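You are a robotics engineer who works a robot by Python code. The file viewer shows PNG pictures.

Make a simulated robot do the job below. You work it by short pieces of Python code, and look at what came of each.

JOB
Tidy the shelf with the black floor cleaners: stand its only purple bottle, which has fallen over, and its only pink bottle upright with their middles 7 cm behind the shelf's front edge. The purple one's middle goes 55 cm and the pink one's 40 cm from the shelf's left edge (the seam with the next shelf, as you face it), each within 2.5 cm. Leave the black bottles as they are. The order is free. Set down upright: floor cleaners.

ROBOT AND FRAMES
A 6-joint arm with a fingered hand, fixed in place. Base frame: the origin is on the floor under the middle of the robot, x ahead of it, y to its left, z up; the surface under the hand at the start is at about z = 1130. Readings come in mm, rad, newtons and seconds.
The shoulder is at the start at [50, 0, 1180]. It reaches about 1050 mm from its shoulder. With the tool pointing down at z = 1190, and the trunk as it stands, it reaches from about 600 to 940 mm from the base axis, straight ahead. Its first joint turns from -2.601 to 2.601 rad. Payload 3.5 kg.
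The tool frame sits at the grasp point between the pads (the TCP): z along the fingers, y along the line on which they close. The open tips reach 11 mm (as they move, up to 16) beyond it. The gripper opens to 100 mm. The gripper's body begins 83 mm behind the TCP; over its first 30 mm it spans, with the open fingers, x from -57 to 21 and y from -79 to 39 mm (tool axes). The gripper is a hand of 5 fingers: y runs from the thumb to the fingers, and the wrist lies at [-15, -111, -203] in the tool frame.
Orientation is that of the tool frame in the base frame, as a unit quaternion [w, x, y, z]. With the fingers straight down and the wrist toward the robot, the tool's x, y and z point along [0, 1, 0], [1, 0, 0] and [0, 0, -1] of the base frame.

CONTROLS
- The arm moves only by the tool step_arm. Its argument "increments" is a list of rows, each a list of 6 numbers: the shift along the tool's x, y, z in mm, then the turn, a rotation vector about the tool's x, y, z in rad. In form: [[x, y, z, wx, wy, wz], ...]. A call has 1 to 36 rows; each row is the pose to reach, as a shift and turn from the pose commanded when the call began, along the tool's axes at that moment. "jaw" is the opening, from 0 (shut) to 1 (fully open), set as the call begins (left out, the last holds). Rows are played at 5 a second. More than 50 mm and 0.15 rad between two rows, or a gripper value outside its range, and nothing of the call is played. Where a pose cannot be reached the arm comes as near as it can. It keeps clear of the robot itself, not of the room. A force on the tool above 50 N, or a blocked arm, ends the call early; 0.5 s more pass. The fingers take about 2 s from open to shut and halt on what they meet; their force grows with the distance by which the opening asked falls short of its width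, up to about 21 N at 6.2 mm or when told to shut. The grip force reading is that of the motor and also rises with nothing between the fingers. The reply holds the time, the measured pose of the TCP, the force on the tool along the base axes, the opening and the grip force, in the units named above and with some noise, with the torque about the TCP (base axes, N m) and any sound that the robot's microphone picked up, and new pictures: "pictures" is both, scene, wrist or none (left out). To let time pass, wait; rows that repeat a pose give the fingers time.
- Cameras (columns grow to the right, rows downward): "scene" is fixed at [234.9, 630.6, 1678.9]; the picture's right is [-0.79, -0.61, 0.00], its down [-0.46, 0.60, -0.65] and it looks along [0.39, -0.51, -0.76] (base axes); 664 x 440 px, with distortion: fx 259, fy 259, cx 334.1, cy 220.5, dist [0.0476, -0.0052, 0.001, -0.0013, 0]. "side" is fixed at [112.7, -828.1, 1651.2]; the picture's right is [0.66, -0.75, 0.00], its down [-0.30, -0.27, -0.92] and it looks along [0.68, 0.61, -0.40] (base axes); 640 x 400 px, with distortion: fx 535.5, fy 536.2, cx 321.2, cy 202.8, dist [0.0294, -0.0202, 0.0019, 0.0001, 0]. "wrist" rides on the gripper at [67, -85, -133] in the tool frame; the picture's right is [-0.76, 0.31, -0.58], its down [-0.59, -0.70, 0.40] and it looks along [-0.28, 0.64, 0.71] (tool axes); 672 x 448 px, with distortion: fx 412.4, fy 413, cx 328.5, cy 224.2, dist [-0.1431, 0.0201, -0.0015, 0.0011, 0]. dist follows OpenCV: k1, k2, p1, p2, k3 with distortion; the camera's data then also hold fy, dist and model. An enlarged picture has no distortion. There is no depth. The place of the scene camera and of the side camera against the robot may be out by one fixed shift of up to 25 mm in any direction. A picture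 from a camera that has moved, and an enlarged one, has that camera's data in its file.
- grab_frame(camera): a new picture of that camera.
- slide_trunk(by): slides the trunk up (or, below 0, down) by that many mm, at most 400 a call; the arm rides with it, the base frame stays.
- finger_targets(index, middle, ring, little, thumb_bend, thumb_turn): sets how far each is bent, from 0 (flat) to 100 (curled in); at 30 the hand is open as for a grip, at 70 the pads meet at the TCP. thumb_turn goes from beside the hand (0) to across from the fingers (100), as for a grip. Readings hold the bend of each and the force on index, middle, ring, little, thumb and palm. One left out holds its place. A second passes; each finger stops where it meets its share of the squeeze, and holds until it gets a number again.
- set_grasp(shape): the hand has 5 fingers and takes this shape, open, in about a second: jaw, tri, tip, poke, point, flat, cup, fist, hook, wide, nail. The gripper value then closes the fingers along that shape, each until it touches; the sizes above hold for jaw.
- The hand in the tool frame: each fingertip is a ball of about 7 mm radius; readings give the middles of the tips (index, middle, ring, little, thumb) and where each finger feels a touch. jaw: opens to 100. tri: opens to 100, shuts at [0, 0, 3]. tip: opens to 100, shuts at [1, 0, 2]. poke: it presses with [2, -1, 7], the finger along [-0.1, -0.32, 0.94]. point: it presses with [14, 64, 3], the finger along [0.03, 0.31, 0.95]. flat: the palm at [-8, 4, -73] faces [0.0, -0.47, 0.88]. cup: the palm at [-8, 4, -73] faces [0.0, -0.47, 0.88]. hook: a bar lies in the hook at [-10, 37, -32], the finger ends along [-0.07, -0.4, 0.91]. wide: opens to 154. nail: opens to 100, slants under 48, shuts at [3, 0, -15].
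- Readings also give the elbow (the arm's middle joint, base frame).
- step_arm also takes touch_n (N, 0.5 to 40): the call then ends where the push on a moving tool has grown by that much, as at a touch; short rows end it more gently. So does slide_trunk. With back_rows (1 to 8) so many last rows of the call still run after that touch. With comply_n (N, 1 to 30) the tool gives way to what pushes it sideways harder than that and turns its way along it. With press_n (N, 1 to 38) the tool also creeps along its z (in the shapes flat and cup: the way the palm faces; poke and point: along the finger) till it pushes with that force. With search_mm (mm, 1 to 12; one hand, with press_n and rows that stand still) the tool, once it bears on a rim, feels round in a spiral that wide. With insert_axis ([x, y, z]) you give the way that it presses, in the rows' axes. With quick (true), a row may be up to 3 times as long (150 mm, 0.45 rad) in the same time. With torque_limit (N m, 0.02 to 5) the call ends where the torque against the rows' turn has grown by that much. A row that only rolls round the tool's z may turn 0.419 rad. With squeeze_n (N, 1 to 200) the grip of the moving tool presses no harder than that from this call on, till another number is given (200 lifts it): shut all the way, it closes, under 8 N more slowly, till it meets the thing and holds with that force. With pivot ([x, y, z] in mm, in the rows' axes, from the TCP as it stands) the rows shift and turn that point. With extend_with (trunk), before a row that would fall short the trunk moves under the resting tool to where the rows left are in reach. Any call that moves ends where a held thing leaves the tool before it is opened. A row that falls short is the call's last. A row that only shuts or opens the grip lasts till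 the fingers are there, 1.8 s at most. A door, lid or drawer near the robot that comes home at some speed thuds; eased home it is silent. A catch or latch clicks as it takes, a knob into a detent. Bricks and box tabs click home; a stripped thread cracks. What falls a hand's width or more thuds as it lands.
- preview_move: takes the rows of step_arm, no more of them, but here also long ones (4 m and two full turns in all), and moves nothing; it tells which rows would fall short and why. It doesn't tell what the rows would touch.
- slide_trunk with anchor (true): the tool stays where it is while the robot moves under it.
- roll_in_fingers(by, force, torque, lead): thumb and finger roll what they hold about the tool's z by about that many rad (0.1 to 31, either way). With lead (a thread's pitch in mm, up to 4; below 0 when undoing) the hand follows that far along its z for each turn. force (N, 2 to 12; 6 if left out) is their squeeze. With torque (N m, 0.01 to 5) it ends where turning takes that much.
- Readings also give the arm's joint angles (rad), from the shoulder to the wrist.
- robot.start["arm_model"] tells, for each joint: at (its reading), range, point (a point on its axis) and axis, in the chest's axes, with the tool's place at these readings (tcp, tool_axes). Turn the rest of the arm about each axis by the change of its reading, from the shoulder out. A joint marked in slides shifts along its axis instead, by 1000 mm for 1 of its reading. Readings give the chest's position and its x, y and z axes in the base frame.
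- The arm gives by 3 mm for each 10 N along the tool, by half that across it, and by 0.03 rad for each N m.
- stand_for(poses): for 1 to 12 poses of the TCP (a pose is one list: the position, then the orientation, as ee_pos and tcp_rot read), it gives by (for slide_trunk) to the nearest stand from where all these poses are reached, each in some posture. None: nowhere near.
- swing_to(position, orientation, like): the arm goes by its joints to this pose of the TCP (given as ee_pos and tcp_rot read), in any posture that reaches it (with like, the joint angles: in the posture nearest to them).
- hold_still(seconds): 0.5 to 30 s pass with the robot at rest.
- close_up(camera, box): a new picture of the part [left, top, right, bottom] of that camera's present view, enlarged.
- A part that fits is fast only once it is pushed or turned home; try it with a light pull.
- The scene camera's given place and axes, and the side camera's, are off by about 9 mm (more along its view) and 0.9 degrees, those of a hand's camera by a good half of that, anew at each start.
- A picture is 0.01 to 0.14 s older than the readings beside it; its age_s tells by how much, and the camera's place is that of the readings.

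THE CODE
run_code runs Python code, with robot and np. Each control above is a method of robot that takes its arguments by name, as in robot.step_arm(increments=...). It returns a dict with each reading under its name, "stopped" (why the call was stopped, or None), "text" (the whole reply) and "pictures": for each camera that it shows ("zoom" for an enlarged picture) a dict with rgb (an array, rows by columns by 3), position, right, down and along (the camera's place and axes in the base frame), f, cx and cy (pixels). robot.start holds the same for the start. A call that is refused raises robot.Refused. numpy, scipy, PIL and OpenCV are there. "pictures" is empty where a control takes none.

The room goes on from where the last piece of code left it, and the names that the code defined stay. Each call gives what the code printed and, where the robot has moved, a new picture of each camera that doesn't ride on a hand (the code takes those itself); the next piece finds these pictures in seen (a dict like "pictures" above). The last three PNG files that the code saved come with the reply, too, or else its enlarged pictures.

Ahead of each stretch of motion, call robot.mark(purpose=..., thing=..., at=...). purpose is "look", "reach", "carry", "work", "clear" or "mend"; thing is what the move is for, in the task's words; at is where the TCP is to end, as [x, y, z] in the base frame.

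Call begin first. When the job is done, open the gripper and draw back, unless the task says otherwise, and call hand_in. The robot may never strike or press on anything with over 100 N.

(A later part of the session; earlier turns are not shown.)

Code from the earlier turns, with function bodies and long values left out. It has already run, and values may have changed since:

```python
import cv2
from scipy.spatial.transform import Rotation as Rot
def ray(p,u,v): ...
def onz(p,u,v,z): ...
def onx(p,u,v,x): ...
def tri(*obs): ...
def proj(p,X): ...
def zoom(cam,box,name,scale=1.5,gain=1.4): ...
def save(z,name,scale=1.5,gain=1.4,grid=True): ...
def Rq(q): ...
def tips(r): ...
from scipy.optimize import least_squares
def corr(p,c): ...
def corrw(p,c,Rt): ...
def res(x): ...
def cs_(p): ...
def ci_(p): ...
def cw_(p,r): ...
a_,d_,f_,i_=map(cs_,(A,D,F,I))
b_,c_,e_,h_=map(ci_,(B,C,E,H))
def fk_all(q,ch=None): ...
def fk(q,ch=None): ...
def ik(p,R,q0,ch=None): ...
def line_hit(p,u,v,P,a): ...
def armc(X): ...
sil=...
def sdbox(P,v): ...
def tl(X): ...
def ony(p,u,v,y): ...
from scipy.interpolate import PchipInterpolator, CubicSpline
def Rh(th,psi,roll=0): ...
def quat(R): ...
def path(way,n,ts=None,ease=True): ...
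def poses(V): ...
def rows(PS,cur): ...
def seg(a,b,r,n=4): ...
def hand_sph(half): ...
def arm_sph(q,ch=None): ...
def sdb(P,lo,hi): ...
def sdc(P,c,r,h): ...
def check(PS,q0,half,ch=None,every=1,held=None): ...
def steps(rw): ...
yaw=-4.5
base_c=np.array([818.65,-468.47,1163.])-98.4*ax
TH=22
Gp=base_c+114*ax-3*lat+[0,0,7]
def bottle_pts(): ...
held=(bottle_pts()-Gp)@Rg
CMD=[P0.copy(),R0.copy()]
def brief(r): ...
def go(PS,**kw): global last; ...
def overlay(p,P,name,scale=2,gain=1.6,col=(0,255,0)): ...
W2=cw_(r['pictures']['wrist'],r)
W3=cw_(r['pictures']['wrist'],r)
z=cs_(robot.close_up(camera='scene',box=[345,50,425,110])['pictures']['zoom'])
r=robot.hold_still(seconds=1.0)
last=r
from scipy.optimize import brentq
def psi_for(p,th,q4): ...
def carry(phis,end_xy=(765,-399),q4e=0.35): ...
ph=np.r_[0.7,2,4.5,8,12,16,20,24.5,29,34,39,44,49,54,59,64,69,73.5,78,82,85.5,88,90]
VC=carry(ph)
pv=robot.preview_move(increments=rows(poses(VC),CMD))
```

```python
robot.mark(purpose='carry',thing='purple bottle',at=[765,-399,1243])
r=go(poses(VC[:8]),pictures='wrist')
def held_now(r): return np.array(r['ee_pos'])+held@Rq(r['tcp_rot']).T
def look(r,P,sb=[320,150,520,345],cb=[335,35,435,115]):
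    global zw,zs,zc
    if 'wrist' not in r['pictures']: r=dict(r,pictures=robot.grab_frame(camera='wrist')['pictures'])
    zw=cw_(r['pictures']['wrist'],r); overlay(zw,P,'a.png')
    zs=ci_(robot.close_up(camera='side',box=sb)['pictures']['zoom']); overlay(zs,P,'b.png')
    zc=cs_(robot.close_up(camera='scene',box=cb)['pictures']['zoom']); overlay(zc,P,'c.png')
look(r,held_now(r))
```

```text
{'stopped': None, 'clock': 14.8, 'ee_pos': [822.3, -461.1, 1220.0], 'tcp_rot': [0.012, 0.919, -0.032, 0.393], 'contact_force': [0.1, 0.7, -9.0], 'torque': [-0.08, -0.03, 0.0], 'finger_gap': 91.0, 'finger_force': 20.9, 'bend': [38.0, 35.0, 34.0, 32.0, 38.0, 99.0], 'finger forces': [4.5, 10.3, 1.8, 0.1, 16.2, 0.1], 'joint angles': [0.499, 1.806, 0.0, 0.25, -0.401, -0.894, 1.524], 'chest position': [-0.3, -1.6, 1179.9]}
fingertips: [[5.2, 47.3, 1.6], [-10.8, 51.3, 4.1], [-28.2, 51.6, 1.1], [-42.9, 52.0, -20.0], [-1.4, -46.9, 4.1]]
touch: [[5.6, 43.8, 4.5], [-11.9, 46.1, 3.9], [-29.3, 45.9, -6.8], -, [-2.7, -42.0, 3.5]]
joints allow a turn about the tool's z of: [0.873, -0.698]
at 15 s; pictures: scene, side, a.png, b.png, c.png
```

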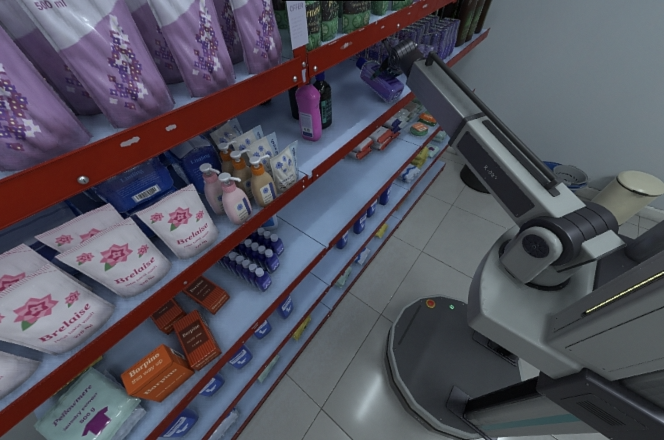

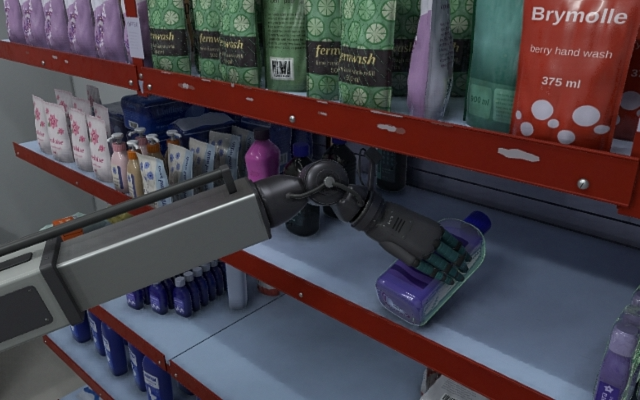

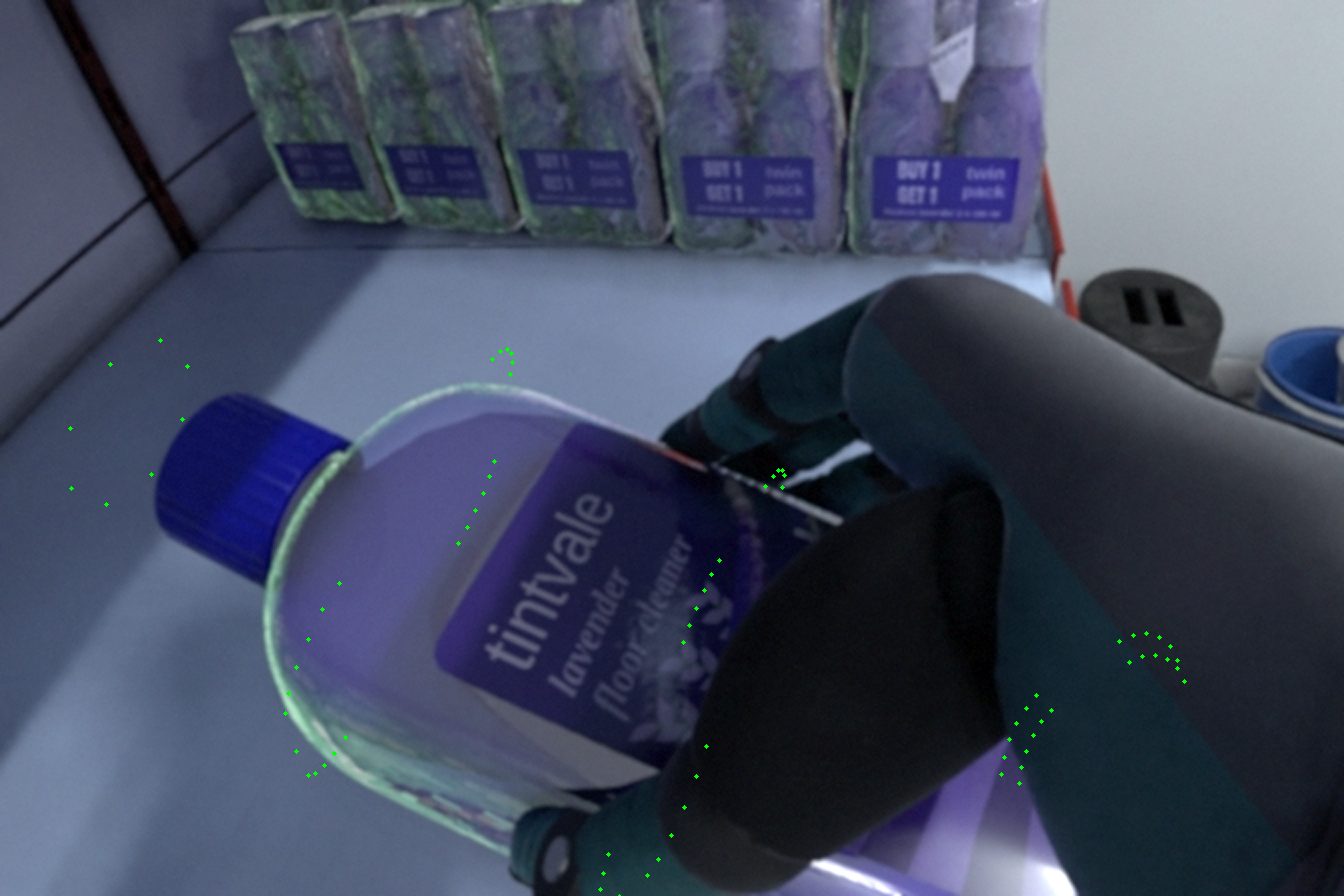

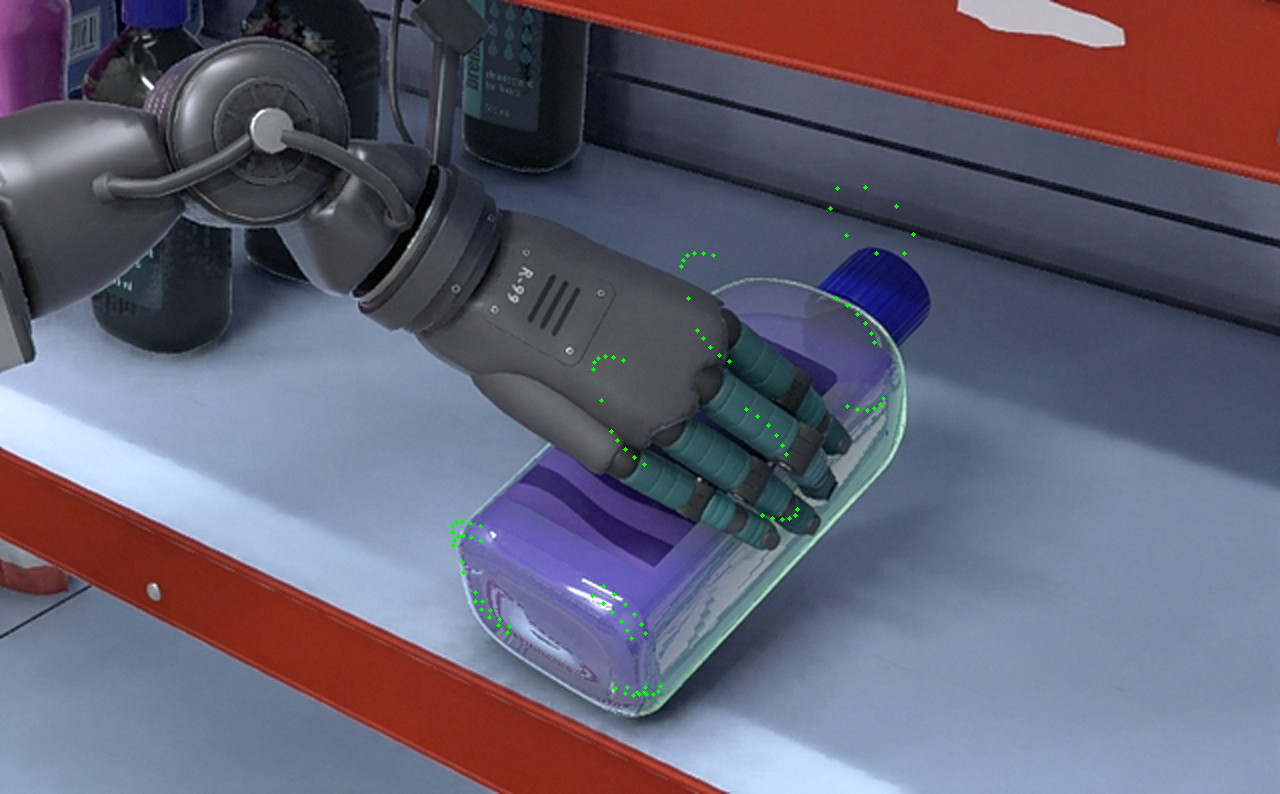

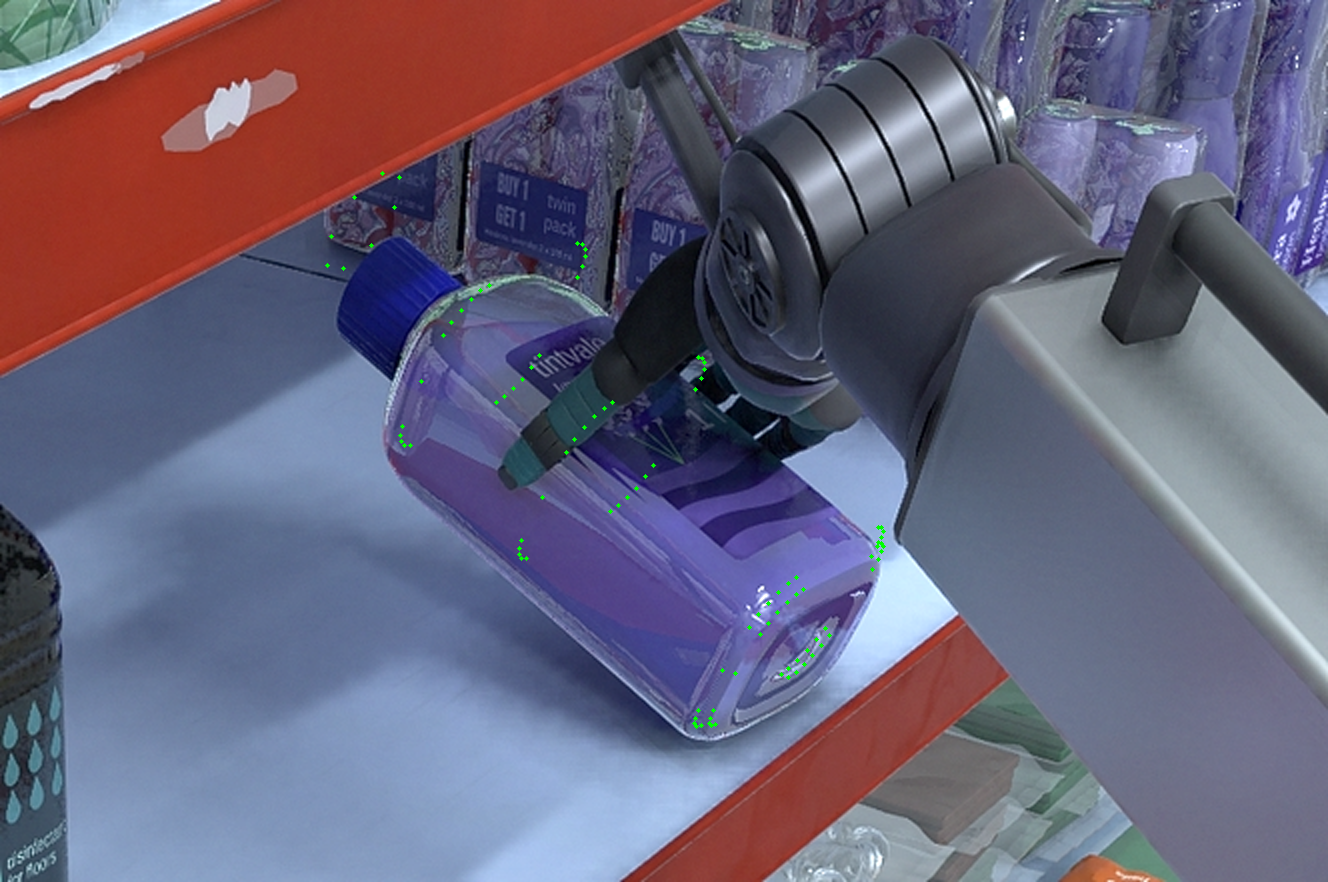

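```python
def sd_purple(L,m):
    hl,hw,ht,r,r2,cr,cl=m; l,w,t=L[...,0]-hl,L[...,1],L[...,2]
    qa=np.stack([abs(w)-hw+r,abs(t)-ht+r],-1); d2=np.linalg.norm(np.maximum(qa,0),axis=-1)+np.minimum(qa.max(-1),0)-r
    rr=np.where(l>0,r2,9.)
    qb=np.stack([d2+rr,abs(l)-hl+rr],-1); body=np.linalg.norm(np.maximum(qb,0),axis=-1)+np.minimum(qb.max(-1),0)-rr
    qc=np.stack([np.hypot(w,t)-cr+2,abs(L[...,0]-cl+20)-18],-1); cap=np.linalg.norm(np.maximum(qc,0),axis=-1)+np.minimum(qc.max(-1),0)-2
    return np.minimum(body,cap)
def rays(obs,c):
    RS=[]
    for p,uvs,sc in obs:
        for uv in uvs:
            o,d=ray(p,(uv[0]+.5)/sc-.5,(uv[1]+.5)/sc-.5); t0=(np.array(c)-o)@d; RS.append(o+d*(t0+np.linspace(-170,170,681))[:,None])
    return np.array(RS)
obs0=[(c_,sil['c']+[(430,69),(450,65),(472,78),(487,105),(483,123)],1),(d_,sil['d']+[(160,212),(140,230),(132,260),(143,282),(165,290),(185,218)],1),
 (W2,[(170,341),(120,365),(85,425),(85,485),(150,525),(240,372),(340,365),(440,327),(560,365),(700,420),(850,482),(208,600),(240,700),(330,778),(450,838)],2)]
RS0=rays(obs0,[830,-468,1163])
def toL(P,t,R): return (P-t)@R
def f0(v):
    R=Rot.from_euler('z',v[2]).as_matrix(); return sd_purple(toL(RS0,np.array([v[0],v[1],v[3]]),R),v[4:]).min(1)
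so=least_squares(lambda v:np.r_[f0(v),(v[3]-v[6]-1129)/1.5],[720,-460,-.079,1163,98,46,34,19,34,18,233],x_scale=[1,1,.01]+[1]*8); print(np.round(so.x,3).tolist(),so.fun)
PM=so.x[4:]; t0_=np.array([so.x[0],so.x[1],so.x[3]]); Rb0=Rot.from_euler('z',so.x[2]).as_matrix()
def fitpose(obs,t,R,sd=None,m=None):
    sd=sd or sd_purple; m=PM if m is None else m
    RS=rays(obs,t+R[:,0]*110)
    def f(v): return sd(toL(RS,t+v[:3],Rot.from_rotvec(v[3:]).as_matrix()@R),m).min(1)
    so=least_squares(f,np.zeros(6),x_scale=[1,1,1,.01,.01,.01],loss='soft_l1'); print('res',so.fun)
    return t+so.x[:3],Rot.from_rotvec(so.x[3:]).as_matrix()@R
Pn,Rn=np.array(r['ee_pos']),Rq(r['tcp_rot'])
Pg_,Rg_=np.array([833.2,-471.1,1169.3]),Rq([0.006,0.981,-0.039,0.191])
tb=Pn+Rn@Rg_.T@(t0_-Pg_); Rb=Rn@Rg_.T@Rb0
obs=[(zw,[(235,394),(185,422),(157,480),(168,530),(220,560),(300,420),(400,405),(480,381),(600,417),(800,500),(263,620),(290,715),(370,795),(480,848)],2),
 (zs,[(875,247),(915,268),(930,302),(915,328),(835,272),(760,278),(907,410),(890,465),(800,565),(700,675),(640,717),(570,692),(490,642),(462,580),(462,525),(510,475)],2),
 (zc,[(397,237),(362,262),(338,310),(345,342),(375,366),(435,258),(520,275),(590,298),(384,435),(405,490),(500,577),(620,680),(705,741),(790,715),(850,660),(879,570),(840,510)],2)]
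tb1,Rb1=fitpose(obs,tb,Rb)
def rep(t,R,r):
    print('base centre',t,'axis',np.round(R[:,0],3).tolist(),'pitch %.1f'%np.degrees(np.arctan2(R[2,0],R[0,0])),'width dir',np.round(R[:,1],3).tolist())
    print('tips in bottle frame\n',toL(tips(r),t,R),'\nTCP',toL(np.array(r['ee_pos']),t,R))
rep(tb,Rb,r); rep(tb1,Rb1,r)
print('lowest',(tb1+Rb1@[9,0,-PM[2]+9])[2]-9)
```

```text
[721.33, -461.115, -0.074, 1163.757, 103.501, 48.274, 37.069, 27.832, 51.743, 15.741, 236.195] [ -0.5   0.2   0.6   0.4   0.1  -1.5  -0.5   1.2   0.9   1.5  -0.5  -0.8
  -6.3  -8.    0.7  -1.5  -1.6  -1.1   0.2   0.6   0.3   3.6   0.8  -1.7
   1.5   3.2   0.9  -0.4   0.2   0.3   0.3  -1.3   0.5   1.6   1.4   0.9
  -2.2 -11.2  -3.6  -1.4   1.6   1.4  -0.6   2.4  -1.4   0.9   6.4   1.9
   3.6   2.   -0.3  -0.    3.4   4.5   2.2  -0.7   0.5  -2.3  -1.3  -0.7
  -1.4   0.5  -0.5   0.2  -1.5]
res [ 2.6  0.6  0.9  3.9  4.4  3.6  0.3  1.4 -0.   0.5 -1.4  0.6  0.7  0.3
  0.6 -0.2  2.9  5.4  3.3  0.  -0.   1.8  2.4  3.  -0.1  1.1  2.4  0.1
  1.1  2.2  2.  -1.   1.5  6.6  5.1  5.2  0.6 -0.6  0.2  1.6  1.3  0.1
 -1.6  3.7  6.   0.3  0.6]
base centre [ 722.5 -453.  1168.8] axis [0.91, -0.059, 0.411] pitch 24.3 width dir [0.065, 0.998, -0.002]
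tips in bottle frame
 [[117.5 -49.    5.9]
 [103.6 -52.9  -2.5]
 [ 86.3 -53.1  -6.2]
 [ 64.8 -53.5   7.8]
 [112.8  45.2   1.4]] 
TCP [112.3  -1.7   5.5]
base centre [ 720.6 -450.6 1159.5] axis [0.933, -0.116, 0.341] pitch 20.1 width dir [0.108, 0.993, 0.043]
tips in bottle frame
 [[124.5 -43.8  23.8]
 [111.5 -48.6  14.6]
 [ 94.6 -49.9   9.6]
 [ 72.2 -51.2  22. ]
 [114.9  49.9  16.4]] 
TCP [116.7   3.2  21.8]
lowest 1127.243927385582
at 15 s; pictures: none, as the robot has not moved
```

```python
bad=[(465,110),(440,88),(186,232),(175,260),(174,305)]
obs0=[(p,[u for u in uv if u not in bad],sc) for p,uv,sc in obs0]
RS0=rays(obs0,[830,-468,1163])
so=least_squares(lambda v:np.r_[f0(v),(v[3]-v[6]-1129)/1.5],[720,-460,-.079,1163,98,46,34,19,34,18,233],x_scale=[1,1,.01]+[1]*8,loss='soft_l1'); print(np.round(so.x,3).tolist(),so.fun)
PM=so.x[4:]; t0_=np.array([so.x[0],so.x[1],so.x[3]]); Rb0=Rot.from_euler('z',so.x[2]).as_matrix()
tb=Pn+Rn@Rg_.T@(t0_-Pg_); Rb=Rn@Rg_.T@Rb0
tb1,Rb1=fitpose(obs,tb,Rb)
rep(tb,Rb,r); rep(tb1,Rb1,r)
print('lowest',(tb1+Rb1@[9,0,-PM[2]+9])[2]-9)
z=zoom('side',[365,280,465,340],'a.png',2)
```

```text
[721.083, -460.891, -0.073, 1162.697, 101.714, 47.044, 36.04, 23.543, 44.432, 19.82, 233.109] [ 0.1  0.1 -0.3  0.2 -0.1 -2.4 -1.2  0.7  0.5  0.9 -0.3 -0.2  1.7 -1.3
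 -1.2 -0.7  0.6  1.1  0.5 -0.1 -1.2 -1.9 -0.2  0.9  1.1  0.  -0.2  0.
  0.1 -2.2 -0.6  0.5  0.3 -0.2 -0.2  2.8  2.5  0.3 -0.4 -0.9  0.1  1.2
  1.4  0.6 -0.1  0.5  0.4  0.3 -0.3 -0.9  0.2  0.4 -1.5 -0.5  0.1 -1.3
  0.4 -0.5  0.4 -1.6]
res [ 0.5  1.4  1.2  0.2  0.  -0.1  0.6  0.8  0.1  0.5 -1.1  0.8  1.2  0.8
 -0.1  0.3  0.2  0.7 -0.1 -0.1 -0.   1.4  2.4  3.2 -0.2  1.3  2.1  0.6
  0.7  1.9  0.4  0.3  0.7  1.7  1.1  1.9  1.  -0.2 -0.9  0.6  1.   0.1
 -1.4  4.   5.9  0.1  0.3]
base centre [ 722.7 -452.8 1167.7] axis [0.91, -0.058, 0.411] pitch 24.3 width dir [0.064, 0.998, -0.002]
tips in bottle frame
 [[117.7 -49.3   6.9]
 [103.8 -53.2  -1.4]
 [ 86.5 -53.4  -5.2]
 [ 65.  -53.7   8.9]
 [113.1  44.9   2.4]] 
TCP [112.6  -2.    6.6]
base centre [ 720.2 -450.5 1159.9] axis [0.935, -0.117, 0.335] pitch 19.7 width dir [0.109, 0.993, 0.043]
tips in bottle frame
 [[124.7 -43.7  24.2]
 [111.7 -48.6  14.9]
 [ 94.9 -49.9   9.7]
 [ 72.3 -51.2  22. ]
 [115.   49.9  16.7]] 
TCP [116.8   3.2  22.1]
lowest 1128.457627007608
at 15 s; pictures: a.png
```

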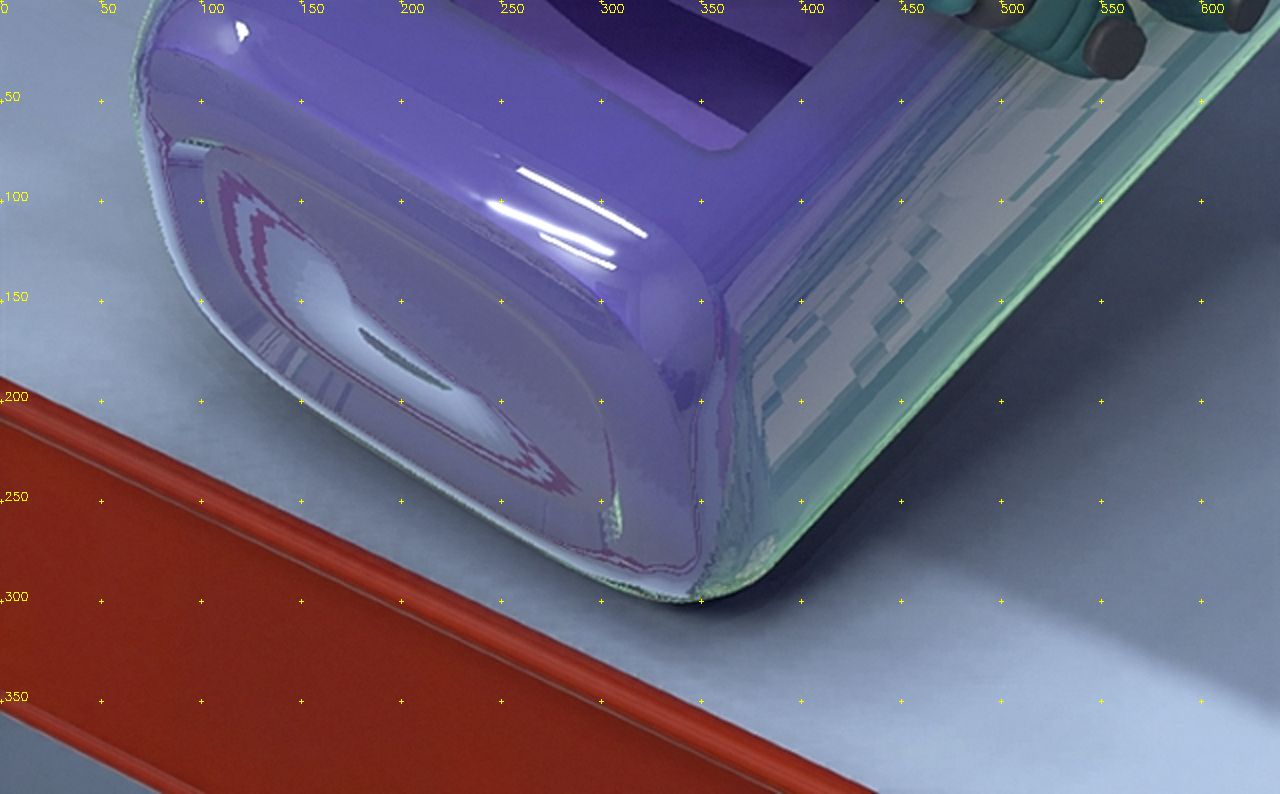

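```python
w_prev=zw
r=robot.hold_still(seconds=0.6); last=r; brief(r)
zw=cw_(robot.grab_frame(camera='wrist')['pictures']['wrist'],r)
def flow(a,b,box):
    g=lambda p:cv2.cvtColor(p['rgb'],cv2.COLOR_RGB2GRAY).astype(np.float32)
    x0,y0,x1,y1=box; A_=g(a)[y0:y1,x0:x1]; m=cv2.matchTemplate(g(b),A_,cv2.TM_CCOEFF_NORMED); _,v,_,l=cv2.minMaxLoc(m); return l[0]-x0,l[1]-y0,round(v,2)
print(flow(w_prev,zw,(235,240,315,350)),flow(w_prev,zw,(70,190,180,295)))
save(zw,'a.png',2,1.6,False)
```

```text
{'stopped': None, 'clock': 15.4, 'ee_pos': [822.6, -461.2, 1220.1], 'tcp_rot': [0.012, 0.919, -0.032, 0.393], 'contact_force': [0.3, 0.0, -8.5], 'torque': [-0.04, -0.05, 0.04], 'finger_gap': 91.1, 'finger_force': 20.3, 'bend': [38.0, 35.0, 34.0, 34.0, 38.0, 99.0], 'finger forces': [4.4, 10.2, 1.6, 0.7, 16.2, 0.0], 'joint angles': [0.499, 1.806, 0.0, 0.25, -0.401, -0.895, 1.524], 'chest position': [-0.3, -1.6, 1179.9]}
mean force: [-0.41, -0.6, -8.99]
fingertips: [[5.2, 47.3, 1.6], [-10.8, 51.3, 4.1], [-28.2, 51.6, 1.1], [-43.6, 50.6, -18.7], [-1.4, -46.9, 4.1]]
touch: [[4.9, 43.6, 3.5], [-12.1, 46.2, 3.5], [-28.5, 46.1, -6.1], [-46.3, 39.5, -28.6], [-0.7, -43.4, 4.7]]
(0, 0, 0.99) (0, -1, 1.0)
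at 15 s; pictures: scene, side, a.png
```

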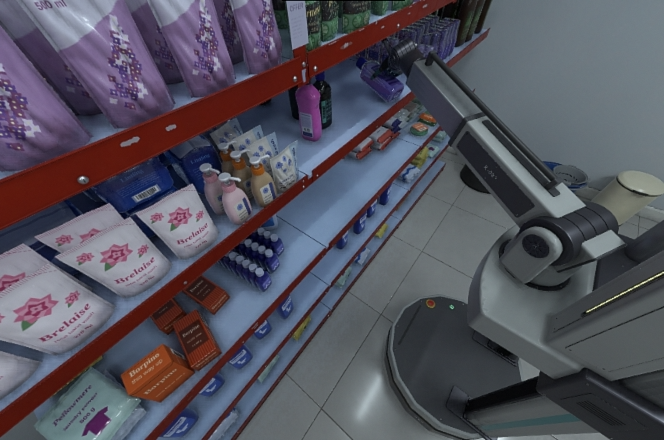

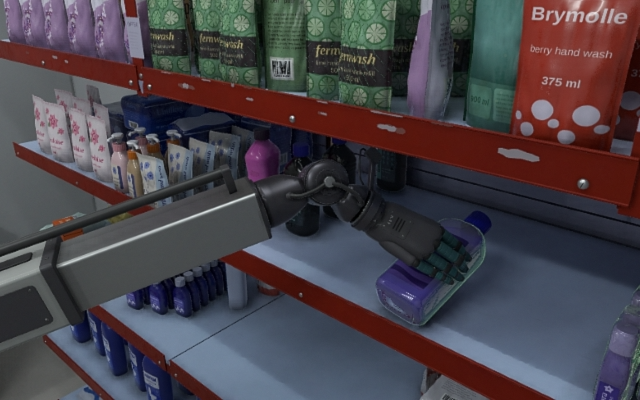

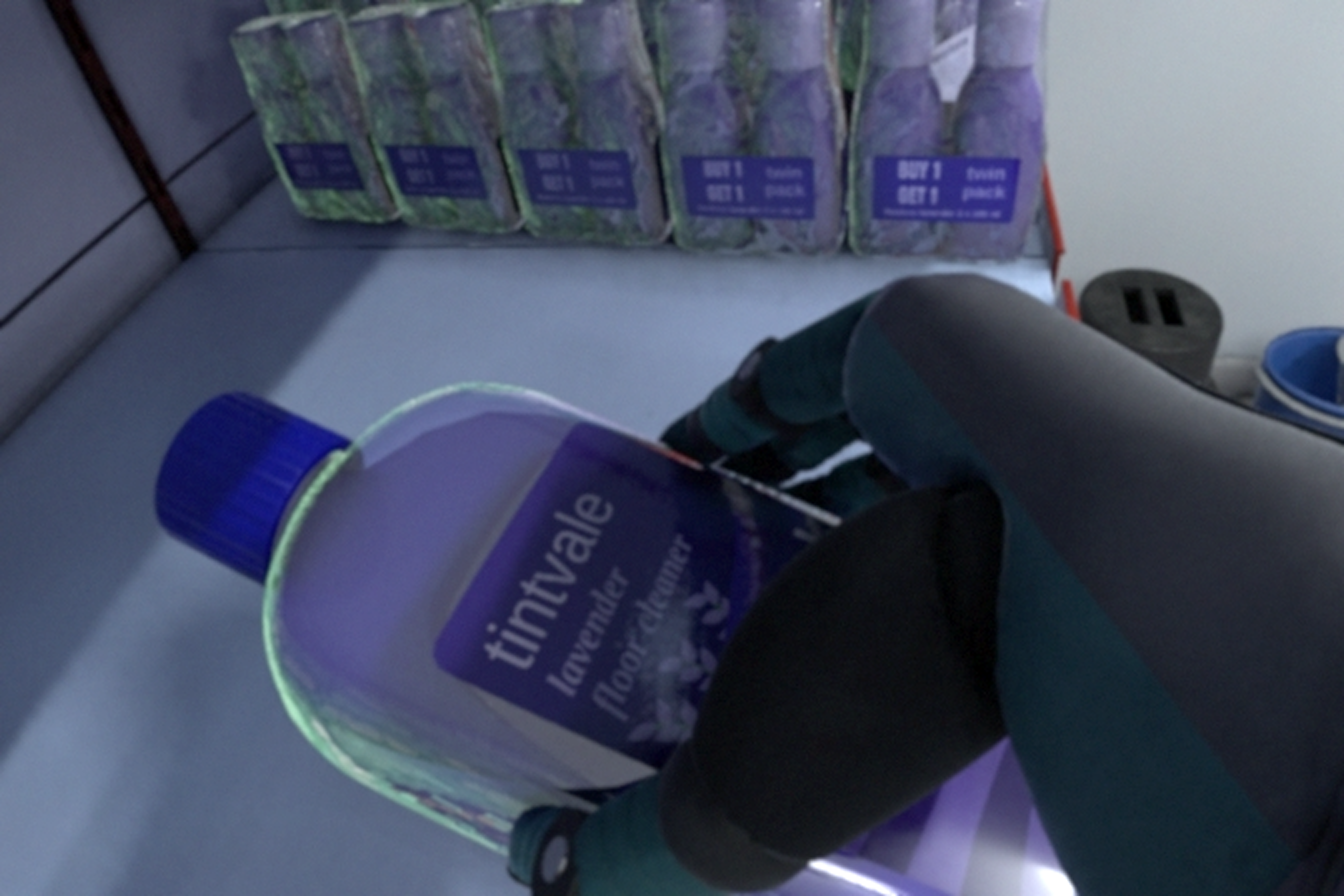

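```python
HT=35.; Eb=np.array([9,0,-HT+9])
def Rbot(ph,psi,roll=0): return (Rot.from_euler('z',psi,degrees=True)*Rot.from_euler('y',-ph,degrees=True)*Rot.from_euler('x',roll,degrees=True)).as_matrix()
def set_inhand(t,R):
    global Rbh,pbh
    Rbh=R.T@CMD[1]; pbh=R.T@(CMD[0]-t)
def hand_for(v):
    xe,ye,c,ph,psi,roll=v; R=Rbot(ph,psi,roll); t=np.array([xe,ye,1138+c])-R@Eb; return t+R@pbh,R@Rbh
def state(t,R):
    E_=t+R@Eb; a=Rot.from_matrix(R).as_euler('ZYX',degrees=True); return np.array([E_[0],E_[1],E_[2]-1138,-a[1],a[0],a[2]])
Lp=toL(bottle_pts(),base_c,Rot.from_euler('z',yaw,degrees=True).as_matrix())
set_inhand(tb1,Rb1); v0=state(tb1,Rb1); print(v0)
def offaxis(p,R):
    w=p+R@np.array([-15,-111,-203.]); a=w-np.array([50,-1,1179.7]); a/=np.linalg.norm(a)
    sd=np.cross([0,0,1],a); sd/=np.linalg.norm(sd); up=np.cross(a,sd); h=R@np.array([0,.6013,.799]); return np.array([h@sd,h@up])
so=least_squares(lambda u:offaxis(*hand_for([800,-395,0,u[0],u[1],0])),[70,3]); print('crossing',so.x); PSI=so.x[1]
way=[v0,[738,-451,-0.5,33,-5,1],[748,-445,6,50,-2,0],[778,-417,8,54,1,0],[801,-396,2,58,PSI,0],[800,-395,-2.5,66,PSI,0],[797,-395,-2,90,PSI,0]]
VB=path(way,34,ease=False); PSB=[hand_for(v) for v in VB]
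check(PSB,last['joint angles'],52,held=(Lp-pbh)@Rbh,every=2)
```

```text
[ 737.4 -451.5    0.4   19.6   -7.1    2.6]
crossing [66.   7.1]
0 [ 819. -461. 1225.] w [ 664. -339. 1346.] [0.5, 1.8, 0.24, -0.4, -0.85, 1.54] dq 0.05 {'upper': 31, 'purple': 4}  held low -1 lip 16 top 1266
2 [ 812. -459. 1231.] w [ 646. -335. 1336.] [0.51, 1.8, 0.22, -0.4, -0.76, 1.58] dq 0.04 {'upper': 34, 'purple': 8}  held low -1 lip 16 top 1282
4 [ 804. -456. 1237.] w [ 629. -333. 1326.] [0.52, 1.79, 0.2, -0.4, -0.67, 1.62] dq 0.04 {'upper': 37, 'purple': 10}  held low -1 lip 17 top 1297
6 [ 796. -454. 1244.] w [ 612. -331. 1314.] [0.53, 1.77, 0.19, -0.39, -0.58, 1.66] dq 0.05 {'upper': 41, 'purple': 12}  held low -1 lip 17 top 1312
8 [ 788. -451. 1251.] w [ 597. -329. 1302.] [0.54, 1.76, 0.17, -0.4, -0.48, 1.72] dq 0.05 {'purple': 16}  held low 1 lip 17 top 1329
10 [ 782. -447. 1257.] w [ 586. -327. 1291.] [0.55, 1.75, 0.16, -0.42, -0.39, 1.78] dq 0.04 {'purple': 18}  held low 4 lip 19 top 1342
12 [ 781. -443. 1260.] w [ 582. -326. 1283.] [0.55, 1.73, 0.15, -0.42, -0.33, 1.81] dq 0.02 {'purple': 19}  held low 5 lip 20 top 1350
14 [ 791. -429. 1262.] w [ 589. -317. 1279.] [0.53, 1.73, 0.15, -0.45, -0.3, 1.85] dq 0.03 {'purple': 20}  held low 6 lip 28 top 1354
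16 [ 802. -415. 1263.] w [ 597. -308. 1274.] [0.51, 1.72, 0.15, -0.46, -0.27, 1.89] dq 0.02 {'purple': 21}  held low 7 lip 36 top 1358
18 [ 813. -401. 1262.] w [ 601. -307. 1267.] [0.51, 1.71, 0.16, -0.31, -0.22, 1.75] dq 0.11 {'purple': 18}  held low 5 lip 41 top 1358
20 [ 817. -392. 1259.] w [ 601. -308. 1257.] [0.51, 1.69, 0.16, -0.09, -0.16, 1.55] dq 0.09 {'purple': 13}  held low 1 lip 44 top 1358
22 [ 808. -392. 1257.] w [ 593. -308. 1239.] [0.51, 1.67, 0.15, -0.08, -0.08, 1.59] dq 0.05 {'purple': 5}  held low -2 lip 39 top 1360
24 [ 796. -394. 1255.] w [ 583. -309. 1219.] [0.52, 1.63, 0.14, 0.01, 0.03, 1.56] dq 0.13 {'purple': 0}  held low -4 lip 35 top 1364
26 [ 785. -395. 1255.] w [ 576. -310. 1201.] [0.53, 1.61, 0.13, 0.0, 0.13, 1.62] dq 0.05 {'lip': 37, 'purple': -3}  held low -4 lip 32 top 1367
28 [ 774. -396. 1253.] w [ 571. -310. 1182.] [0.54, 1.57, 0.13, 0.02, 0.23, 1.65] dq 0.05 {'board': 43, 'lip': 29, 'purple': -8}  held low -3 lip 30 top 1368
30 [ 763. -397. 1250.] w [ 567. -311. 1163.] [0.54, 1.54, 0.12, 0.05, 0.33, 1.68] dq 0.05 {'board': 35, 'lip': 21, 'purple': -14}  held low -3 lip 29 top 1368
32 [ 753. -399. 1247.] w [ 565. -311. 1144.] [0.54, 1.51, 0.12, 0.08, 0.43, 1.71] dq 0.05 {'board': 27, 'lip': 13, 'purple': -12}  held low -2 lip 28 top 1366
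33 [ 748. -399. 1245.] w [ 564. -311. 1134.] [0.54, 1.5, 0.12, 0.09, 0.48, 1.73] dq 0.05 {'board': 24, 'lip': 10, 'purple': -15}  held low -2 lip 28 top 1364
at 15 s; pictures: none, as the robot has not moved
```

```python
robot.mark(purpose='carry',thing='purple bottle',at=[748,-399,1245])
r=go(PSB[:13],pictures='wrist')
def bottle_now(r=None):
    R=CMD[1]@Rbh.T; return CMD[0]-R@pbh,R
t_,R_=bottle_now(); print(state(t_,R_))
look(r,t_+Lp@R_.T,sb=[320,150,520,345],cb=[335,25,435,115])
print(flow(w_prev,zw,(235,240,315,350)),flow(w_prev,zw,(70,190,180,295)))
```

```text
{'stopped': None, 'clock': 18.3, 'ee_pos': [781.9, -441.1, 1259.3], 'tcp_rot': [0.028, 0.781, 0.011, 0.624], 'contact_force': [-0.1, 0.2, -9.9], 'torque': [0.02, 0.06, -0.03], 'finger_gap': 90.3, 'finger_force': 20.6, 'bend': [38.0, 35.0, 34.0, 30.0, 38.0, 100.0], 'finger forces': [3.8, 11.3, 2.1, 0.0, 17.1, 0.0], 'joint angles': [0.546, 1.737, 0.0, 0.152, -0.417, -0.335, 1.805], 'chest position': [-0.4, -1.6, 1179.8]}
fingertips: [[4.7, 47.3, 1.1], [-10.8, 51.3, 4.1], [-28.2, 51.6, 1.1], [-43.1, 55.2, -22.1], [-3.0, -47.0, 3.9]]
touch: [[3.7, 44.0, 3.9], [-11.8, 46.0, 4.2], [-29.2, 44.6, -4.5], -, [-2.6, -43.5, 3.9]]
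joints allow a turn about the tool's z of: [2.443, -0.349]
[ 750.  -443.4    6.3   50.7   -1.7    0. ]
(2, 2, 0.55) (1, 3, 0.79)
at 18 s; pictures: scene, side, a.png, b.png, c.png
```

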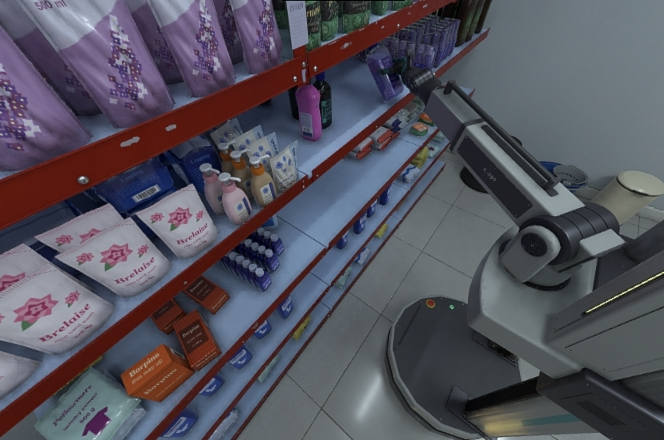

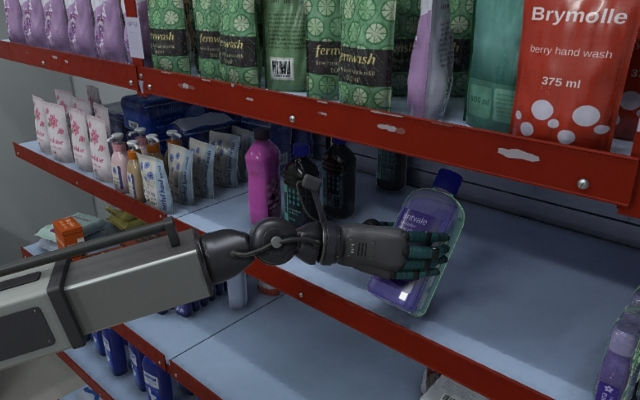

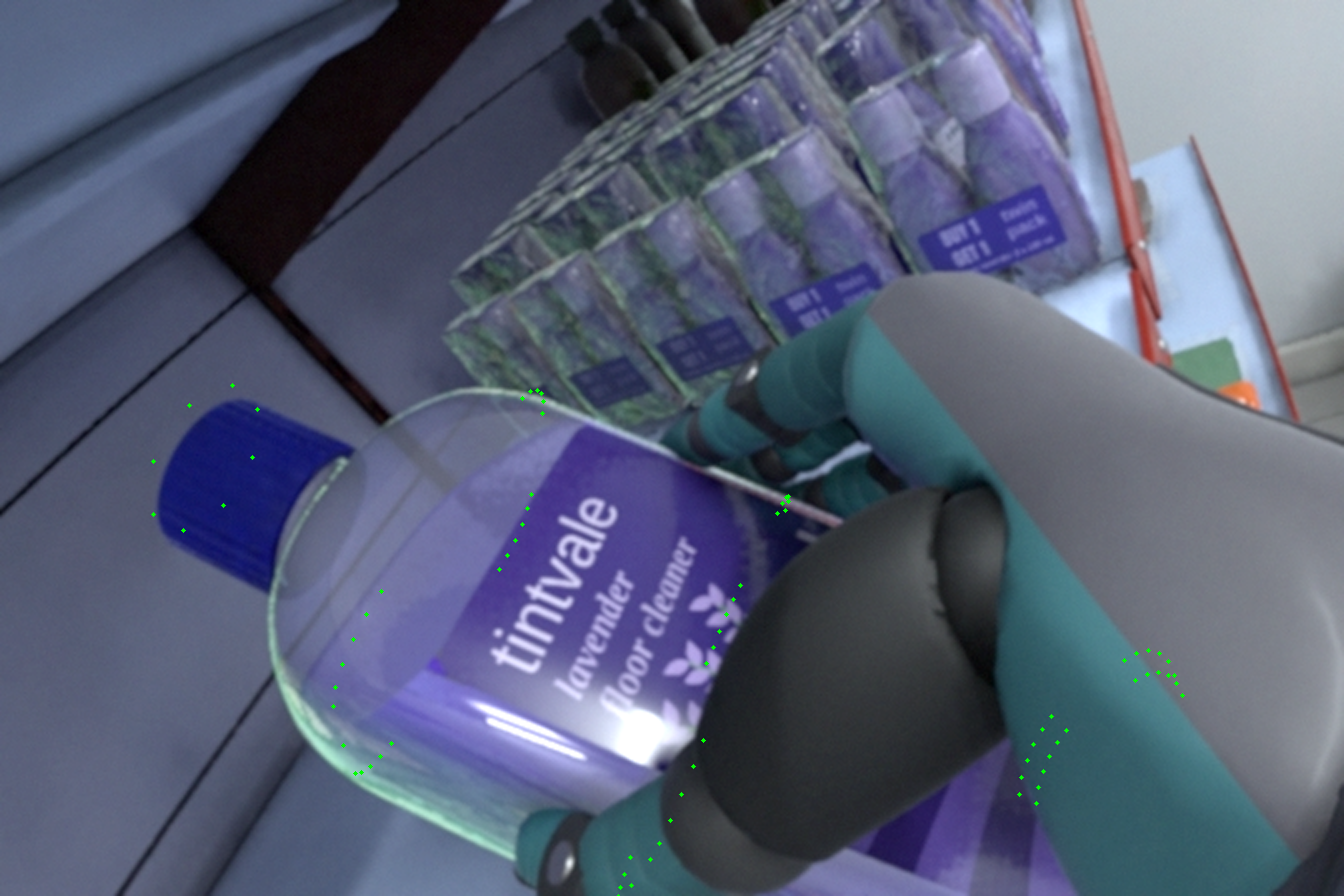

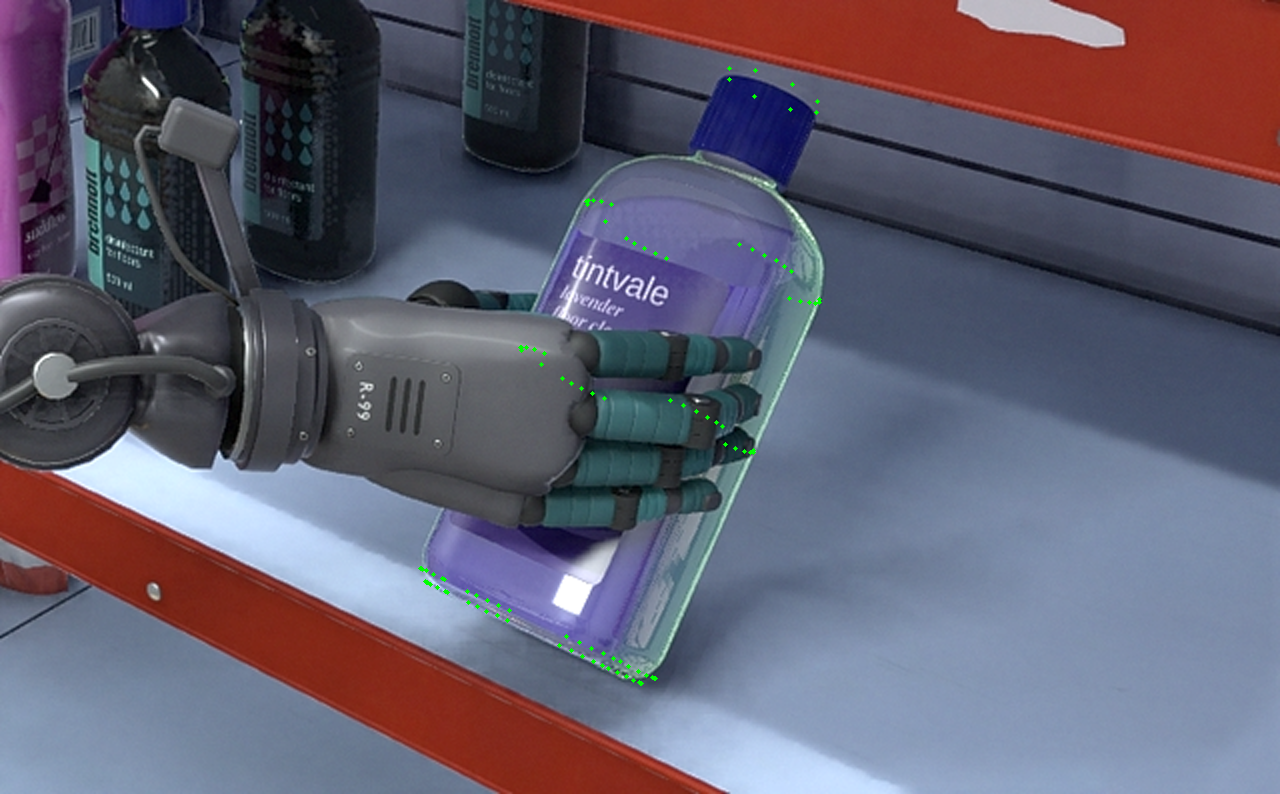

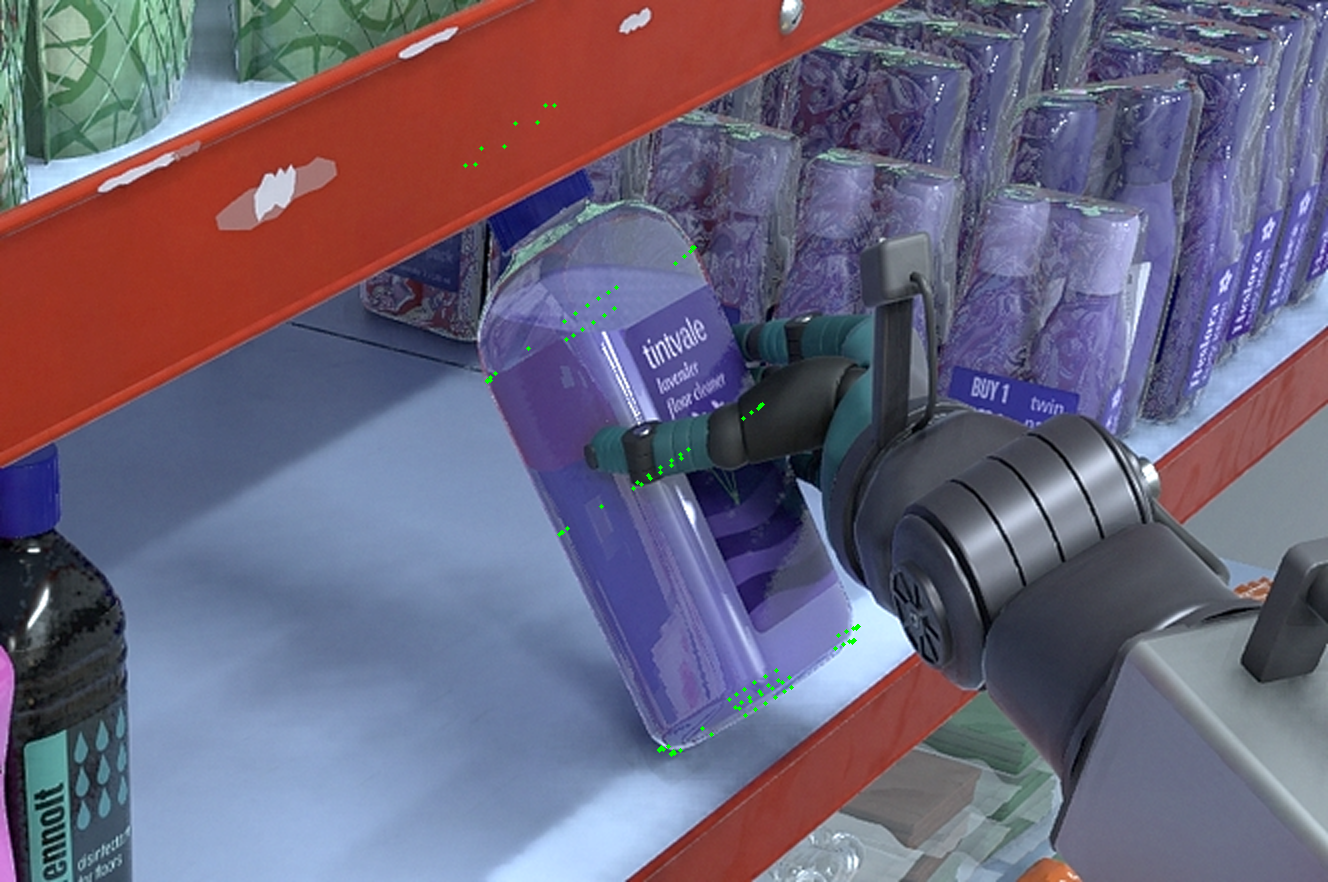

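```python
vn=state(*bottle_now())
way=[vn,[778,-417,7.5,54,1.5,0],[801,-396,2.5,58,PSI,0],[800,-395,-1,66,PSI,0],[797,-395,-1.5,90,PSI,0]]
VB=path(way,19); PSB=[hand_for(v) for v in VB]; print(VB)
check(PSB,last['joint angles'],52,held=(Lp-pbh)@Rbh,every=1)
pv=robot.preview_move(increments=rows(PSB,CMD)); print(pv['text'])
if pv['text'].startswith('every row is in reach'):
    r=go(PSB,pictures='wrist')
    t_,R_=bottle_now(); look(r,t_+Lp@R_.T,sb=[290,140,510,330],cb=[335,25,435,115])
```

```text
[[ 754.2 -439.4    6.8   51.1   -1.4    0. ]
 [ 759.5 -434.4    7.1   51.7   -0.9    0. ]
 [ 765.6 -428.6    7.4   52.4   -0.2    0. ]
 [ 772.4 -422.2    7.5   53.2    0.6    0. ]
 [ 779.6 -415.5    7.5   54.2    1.8    0. ]
 [ 788.6 -407.5    6.4   55.2    3.8    0. ]
 [ 797.2 -399.8    4.4   56.4    6.1    0. ]
 [ 801.  -396.     2.4   58.1    7.1    0. ]
 [ 800.7 -395.3    0.5   61.2    7.1    0. ]
 [ 800.1 -395.    -0.9   65.1    7.1    0. ]
 [ 799.7 -395.    -1.1   68.7    7.1    0. ]
 [ 799.2 -395.    -1.2   72.2    7.1    0. ]
 [ 798.8 -395.    -1.3   75.5    7.1    0. ]
 [ 798.4 -395.    -1.4   78.7    7.1    0. ]
 [ 798.1 -395.    -1.4   81.6    7.1    0. ]
 [ 797.7 -395.    -1.5   84.2    7.1    0. ]
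 [ 797.4 -395.    -1.5   86.6    7.1    0. ]
 [ 797.2 -395.    -1.5   88.5    7.1    0. ]
 [ 797.  -395.    -1.5   90.     7.1    0. ]]
0 [ 784. -438. 1261.] w [ 584. -323. 1282.] [0.54, 1.73, 0.15, -0.43, -0.32, 1.82] dq 0.02 {'purple': 19}  held low 5 lip 22 top 1351
1 [ 789. -433. 1261.] w [ 587. -319. 1281.] [0.53, 1.73, 0.15, -0.44, -0.31, 1.84] dq 0.01 {'purple': 20}  held low 6 lip 25 top 1352
2 [ 793. -427. 1262.] w [ 590. -316. 1279.] [0.53, 1.73, 0.15, -0.44, -0.3, 1.85] dq 0.01 {'purple': 20}  held low 6 lip 29 top 1354
3 [ 798. -420. 1263.] w [ 593. -312. 1276.] [0.52, 1.72, 0.15, -0.44, -0.28, 1.85] dq 0.02 {'purple': 20}  held low 6 lip 33 top 1356
4 [ 803. -413. 1263.] w [ 596. -309. 1273.] [0.51, 1.72, 0.15, -0.42, -0.26, 1.84] dq 0.02 {'purple': 20}  held low 6 lip 36 top 1357
5 [ 810. -404. 1262.] w [ 599. -308. 1269.] [0.51, 1.71, 0.16, -0.33, -0.23, 1.77] dq 0.09 {'purple': 19}  held low 5 lip 39 top 1358
6 [ 816. -396. 1261.] w [ 602. -308. 1263.] [0.51, 1.7, 0.16, -0.18, -0.19, 1.63] dq 0.15 {'purple': 16}  held low 3 lip 43 top 1358
7 [ 816. -392. 1259.] w [ 600. -308. 1256.] [0.51, 1.69, 0.15, -0.08, -0.16, 1.55] dq 0.10 {'purple': 13}  held low 1 lip 44 top 1358
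8 [ 810. -392. 1258.] w [ 594. -308. 1244.] [0.51, 1.67, 0.15, -0.08, -0.09, 1.58] dq 0.06 {'purple': 7}  held low -1 lip 40 top 1360
9 [ 801. -393. 1257.] w [ 587. -309. 1228.] [0.52, 1.65, 0.14, -0.13, -0.02, 1.68] dq 0.10 {'purple': 2}  held low -2 lip 37 top 1363
10 [ 793. -394. 1257.] w [ 581. -309. 1216.] [0.53, 1.63, 0.14, -0.0, 0.05, 1.59] dq 0.13 {'lip': 44, 'purple': 0}  held low -2 lip 35 top 1366
11 [ 785. -395. 1256.] w [ 576. -310. 1203.] [0.53, 1.61, 0.13, 0.0, 0.12, 1.62] dq 0.07 {'lip': 38, 'purple': -2}  held low -2 lip 33 top 1368
12 [ 778. -396. 1255.] w [ 572. -310. 1190.] [0.53, 1.59, 0.13, 0.02, 0.19, 1.64] dq 0.07 {'lip': 33, 'purple': -4}  held low -2 lip 31 top 1369
13 [ 771. -397. 1253.] w [ 569. -311. 1178.] [0.54, 1.57, 0.12, 0.03, 0.25, 1.66] dq 0.06 {'board': 42, 'lip': 27, 'purple': -8}  held low -2 lip 30 top 1369
14 [ 765. -397. 1252.] w [ 567. -311. 1167.] [0.54, 1.55, 0.12, 0.05, 0.31, 1.68] dq 0.06 {'board': 37, 'lip': 23, 'purple': -12}  held low -2 lip 29 top 1369
15 [ 760. -398. 1250.] w [ 566. -311. 1157.] [0.54, 1.53, 0.12, 0.06, 0.36, 1.69] dq 0.05 {'board': 33, 'lip': 19, 'purple': -14}  held low -2 lip 29 top 1368
16 [ 755. -399. 1249.] w [ 565. -311. 1148.] [0.54, 1.52, 0.12, 0.07, 0.41, 1.71] dq 0.05 {'board': 29, 'lip': 15, 'purple': -13}  held low -2 lip 28 top 1367
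17 [ 751. -399. 1247.] w [ 564. -311. 1141.] [0.54, 1.51, 0.12, 0.08, 0.45, 1.72] dq 0.04 {'board': 26, 'lip': 12, 'purple': -13}  held low -2 lip 28 top 1366
18 [ 748. -399. 1246.] w [ 564. -311. 1135.] [0.54, 1.5, 0.12, 0.09, 0.48, 1.73] dq 0.03 {'board': 24, 'lip': 10, 'purple': -14}  held low -2 lip 28 top 1364
every row is in reach
fingertips at the last pose, as now bent (base frame): [[752.0, -445.0, 1254.0], [762.0, -448.0, 1239.0], [766.0, -449.0, 1224.0], [753.0, -455.0, 1200.0], [748.0, -350.0, 1242.0]]
{'stopped': None, 'clock': 22.6, 'ee_pos': [745.3, -397.1, 1247.4], 'tcp_rot': [-0.027, 0.522, 0.048, 0.851], 'contact_force': [-2.2, -0.9, -1.3], 'torque': [-0.14, 0.02, -0.02], 'finger_gap': 87.3, 'finger_force': 21.0, 'bend': [38.0, 35.0, 35.0, 30.0, 39.0, 98.0], 'finger forces': [3.9, 10.5, 2.3, 0.1, 16.5, 0.0], 'joint angles': [0.541, 1.499, 0.0, 0.12, 0.089, 0.476, 1.724], 'chest position': [-0.9, -0.1, 1179.6]}
fingertips: [[5.3, 47.7, 2.0], [-10.8, 50.2, 3.6], [-28.5, 50.8, 1.8], [-43.1, 55.2, -22.1], [0.1, -47.6, 4.1]]
touch: [[5.7, 43.6, 3.8], [-9.5, 46.4, 4.1], [-28.8, 44.6, -7.3], -, [-0.1, -43.0, 4.1]]
joints allow a turn about the tool's z of: [0.349, -5.411]
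at 23 s; pictures: scene, side, a.png, b.png, c.png
```

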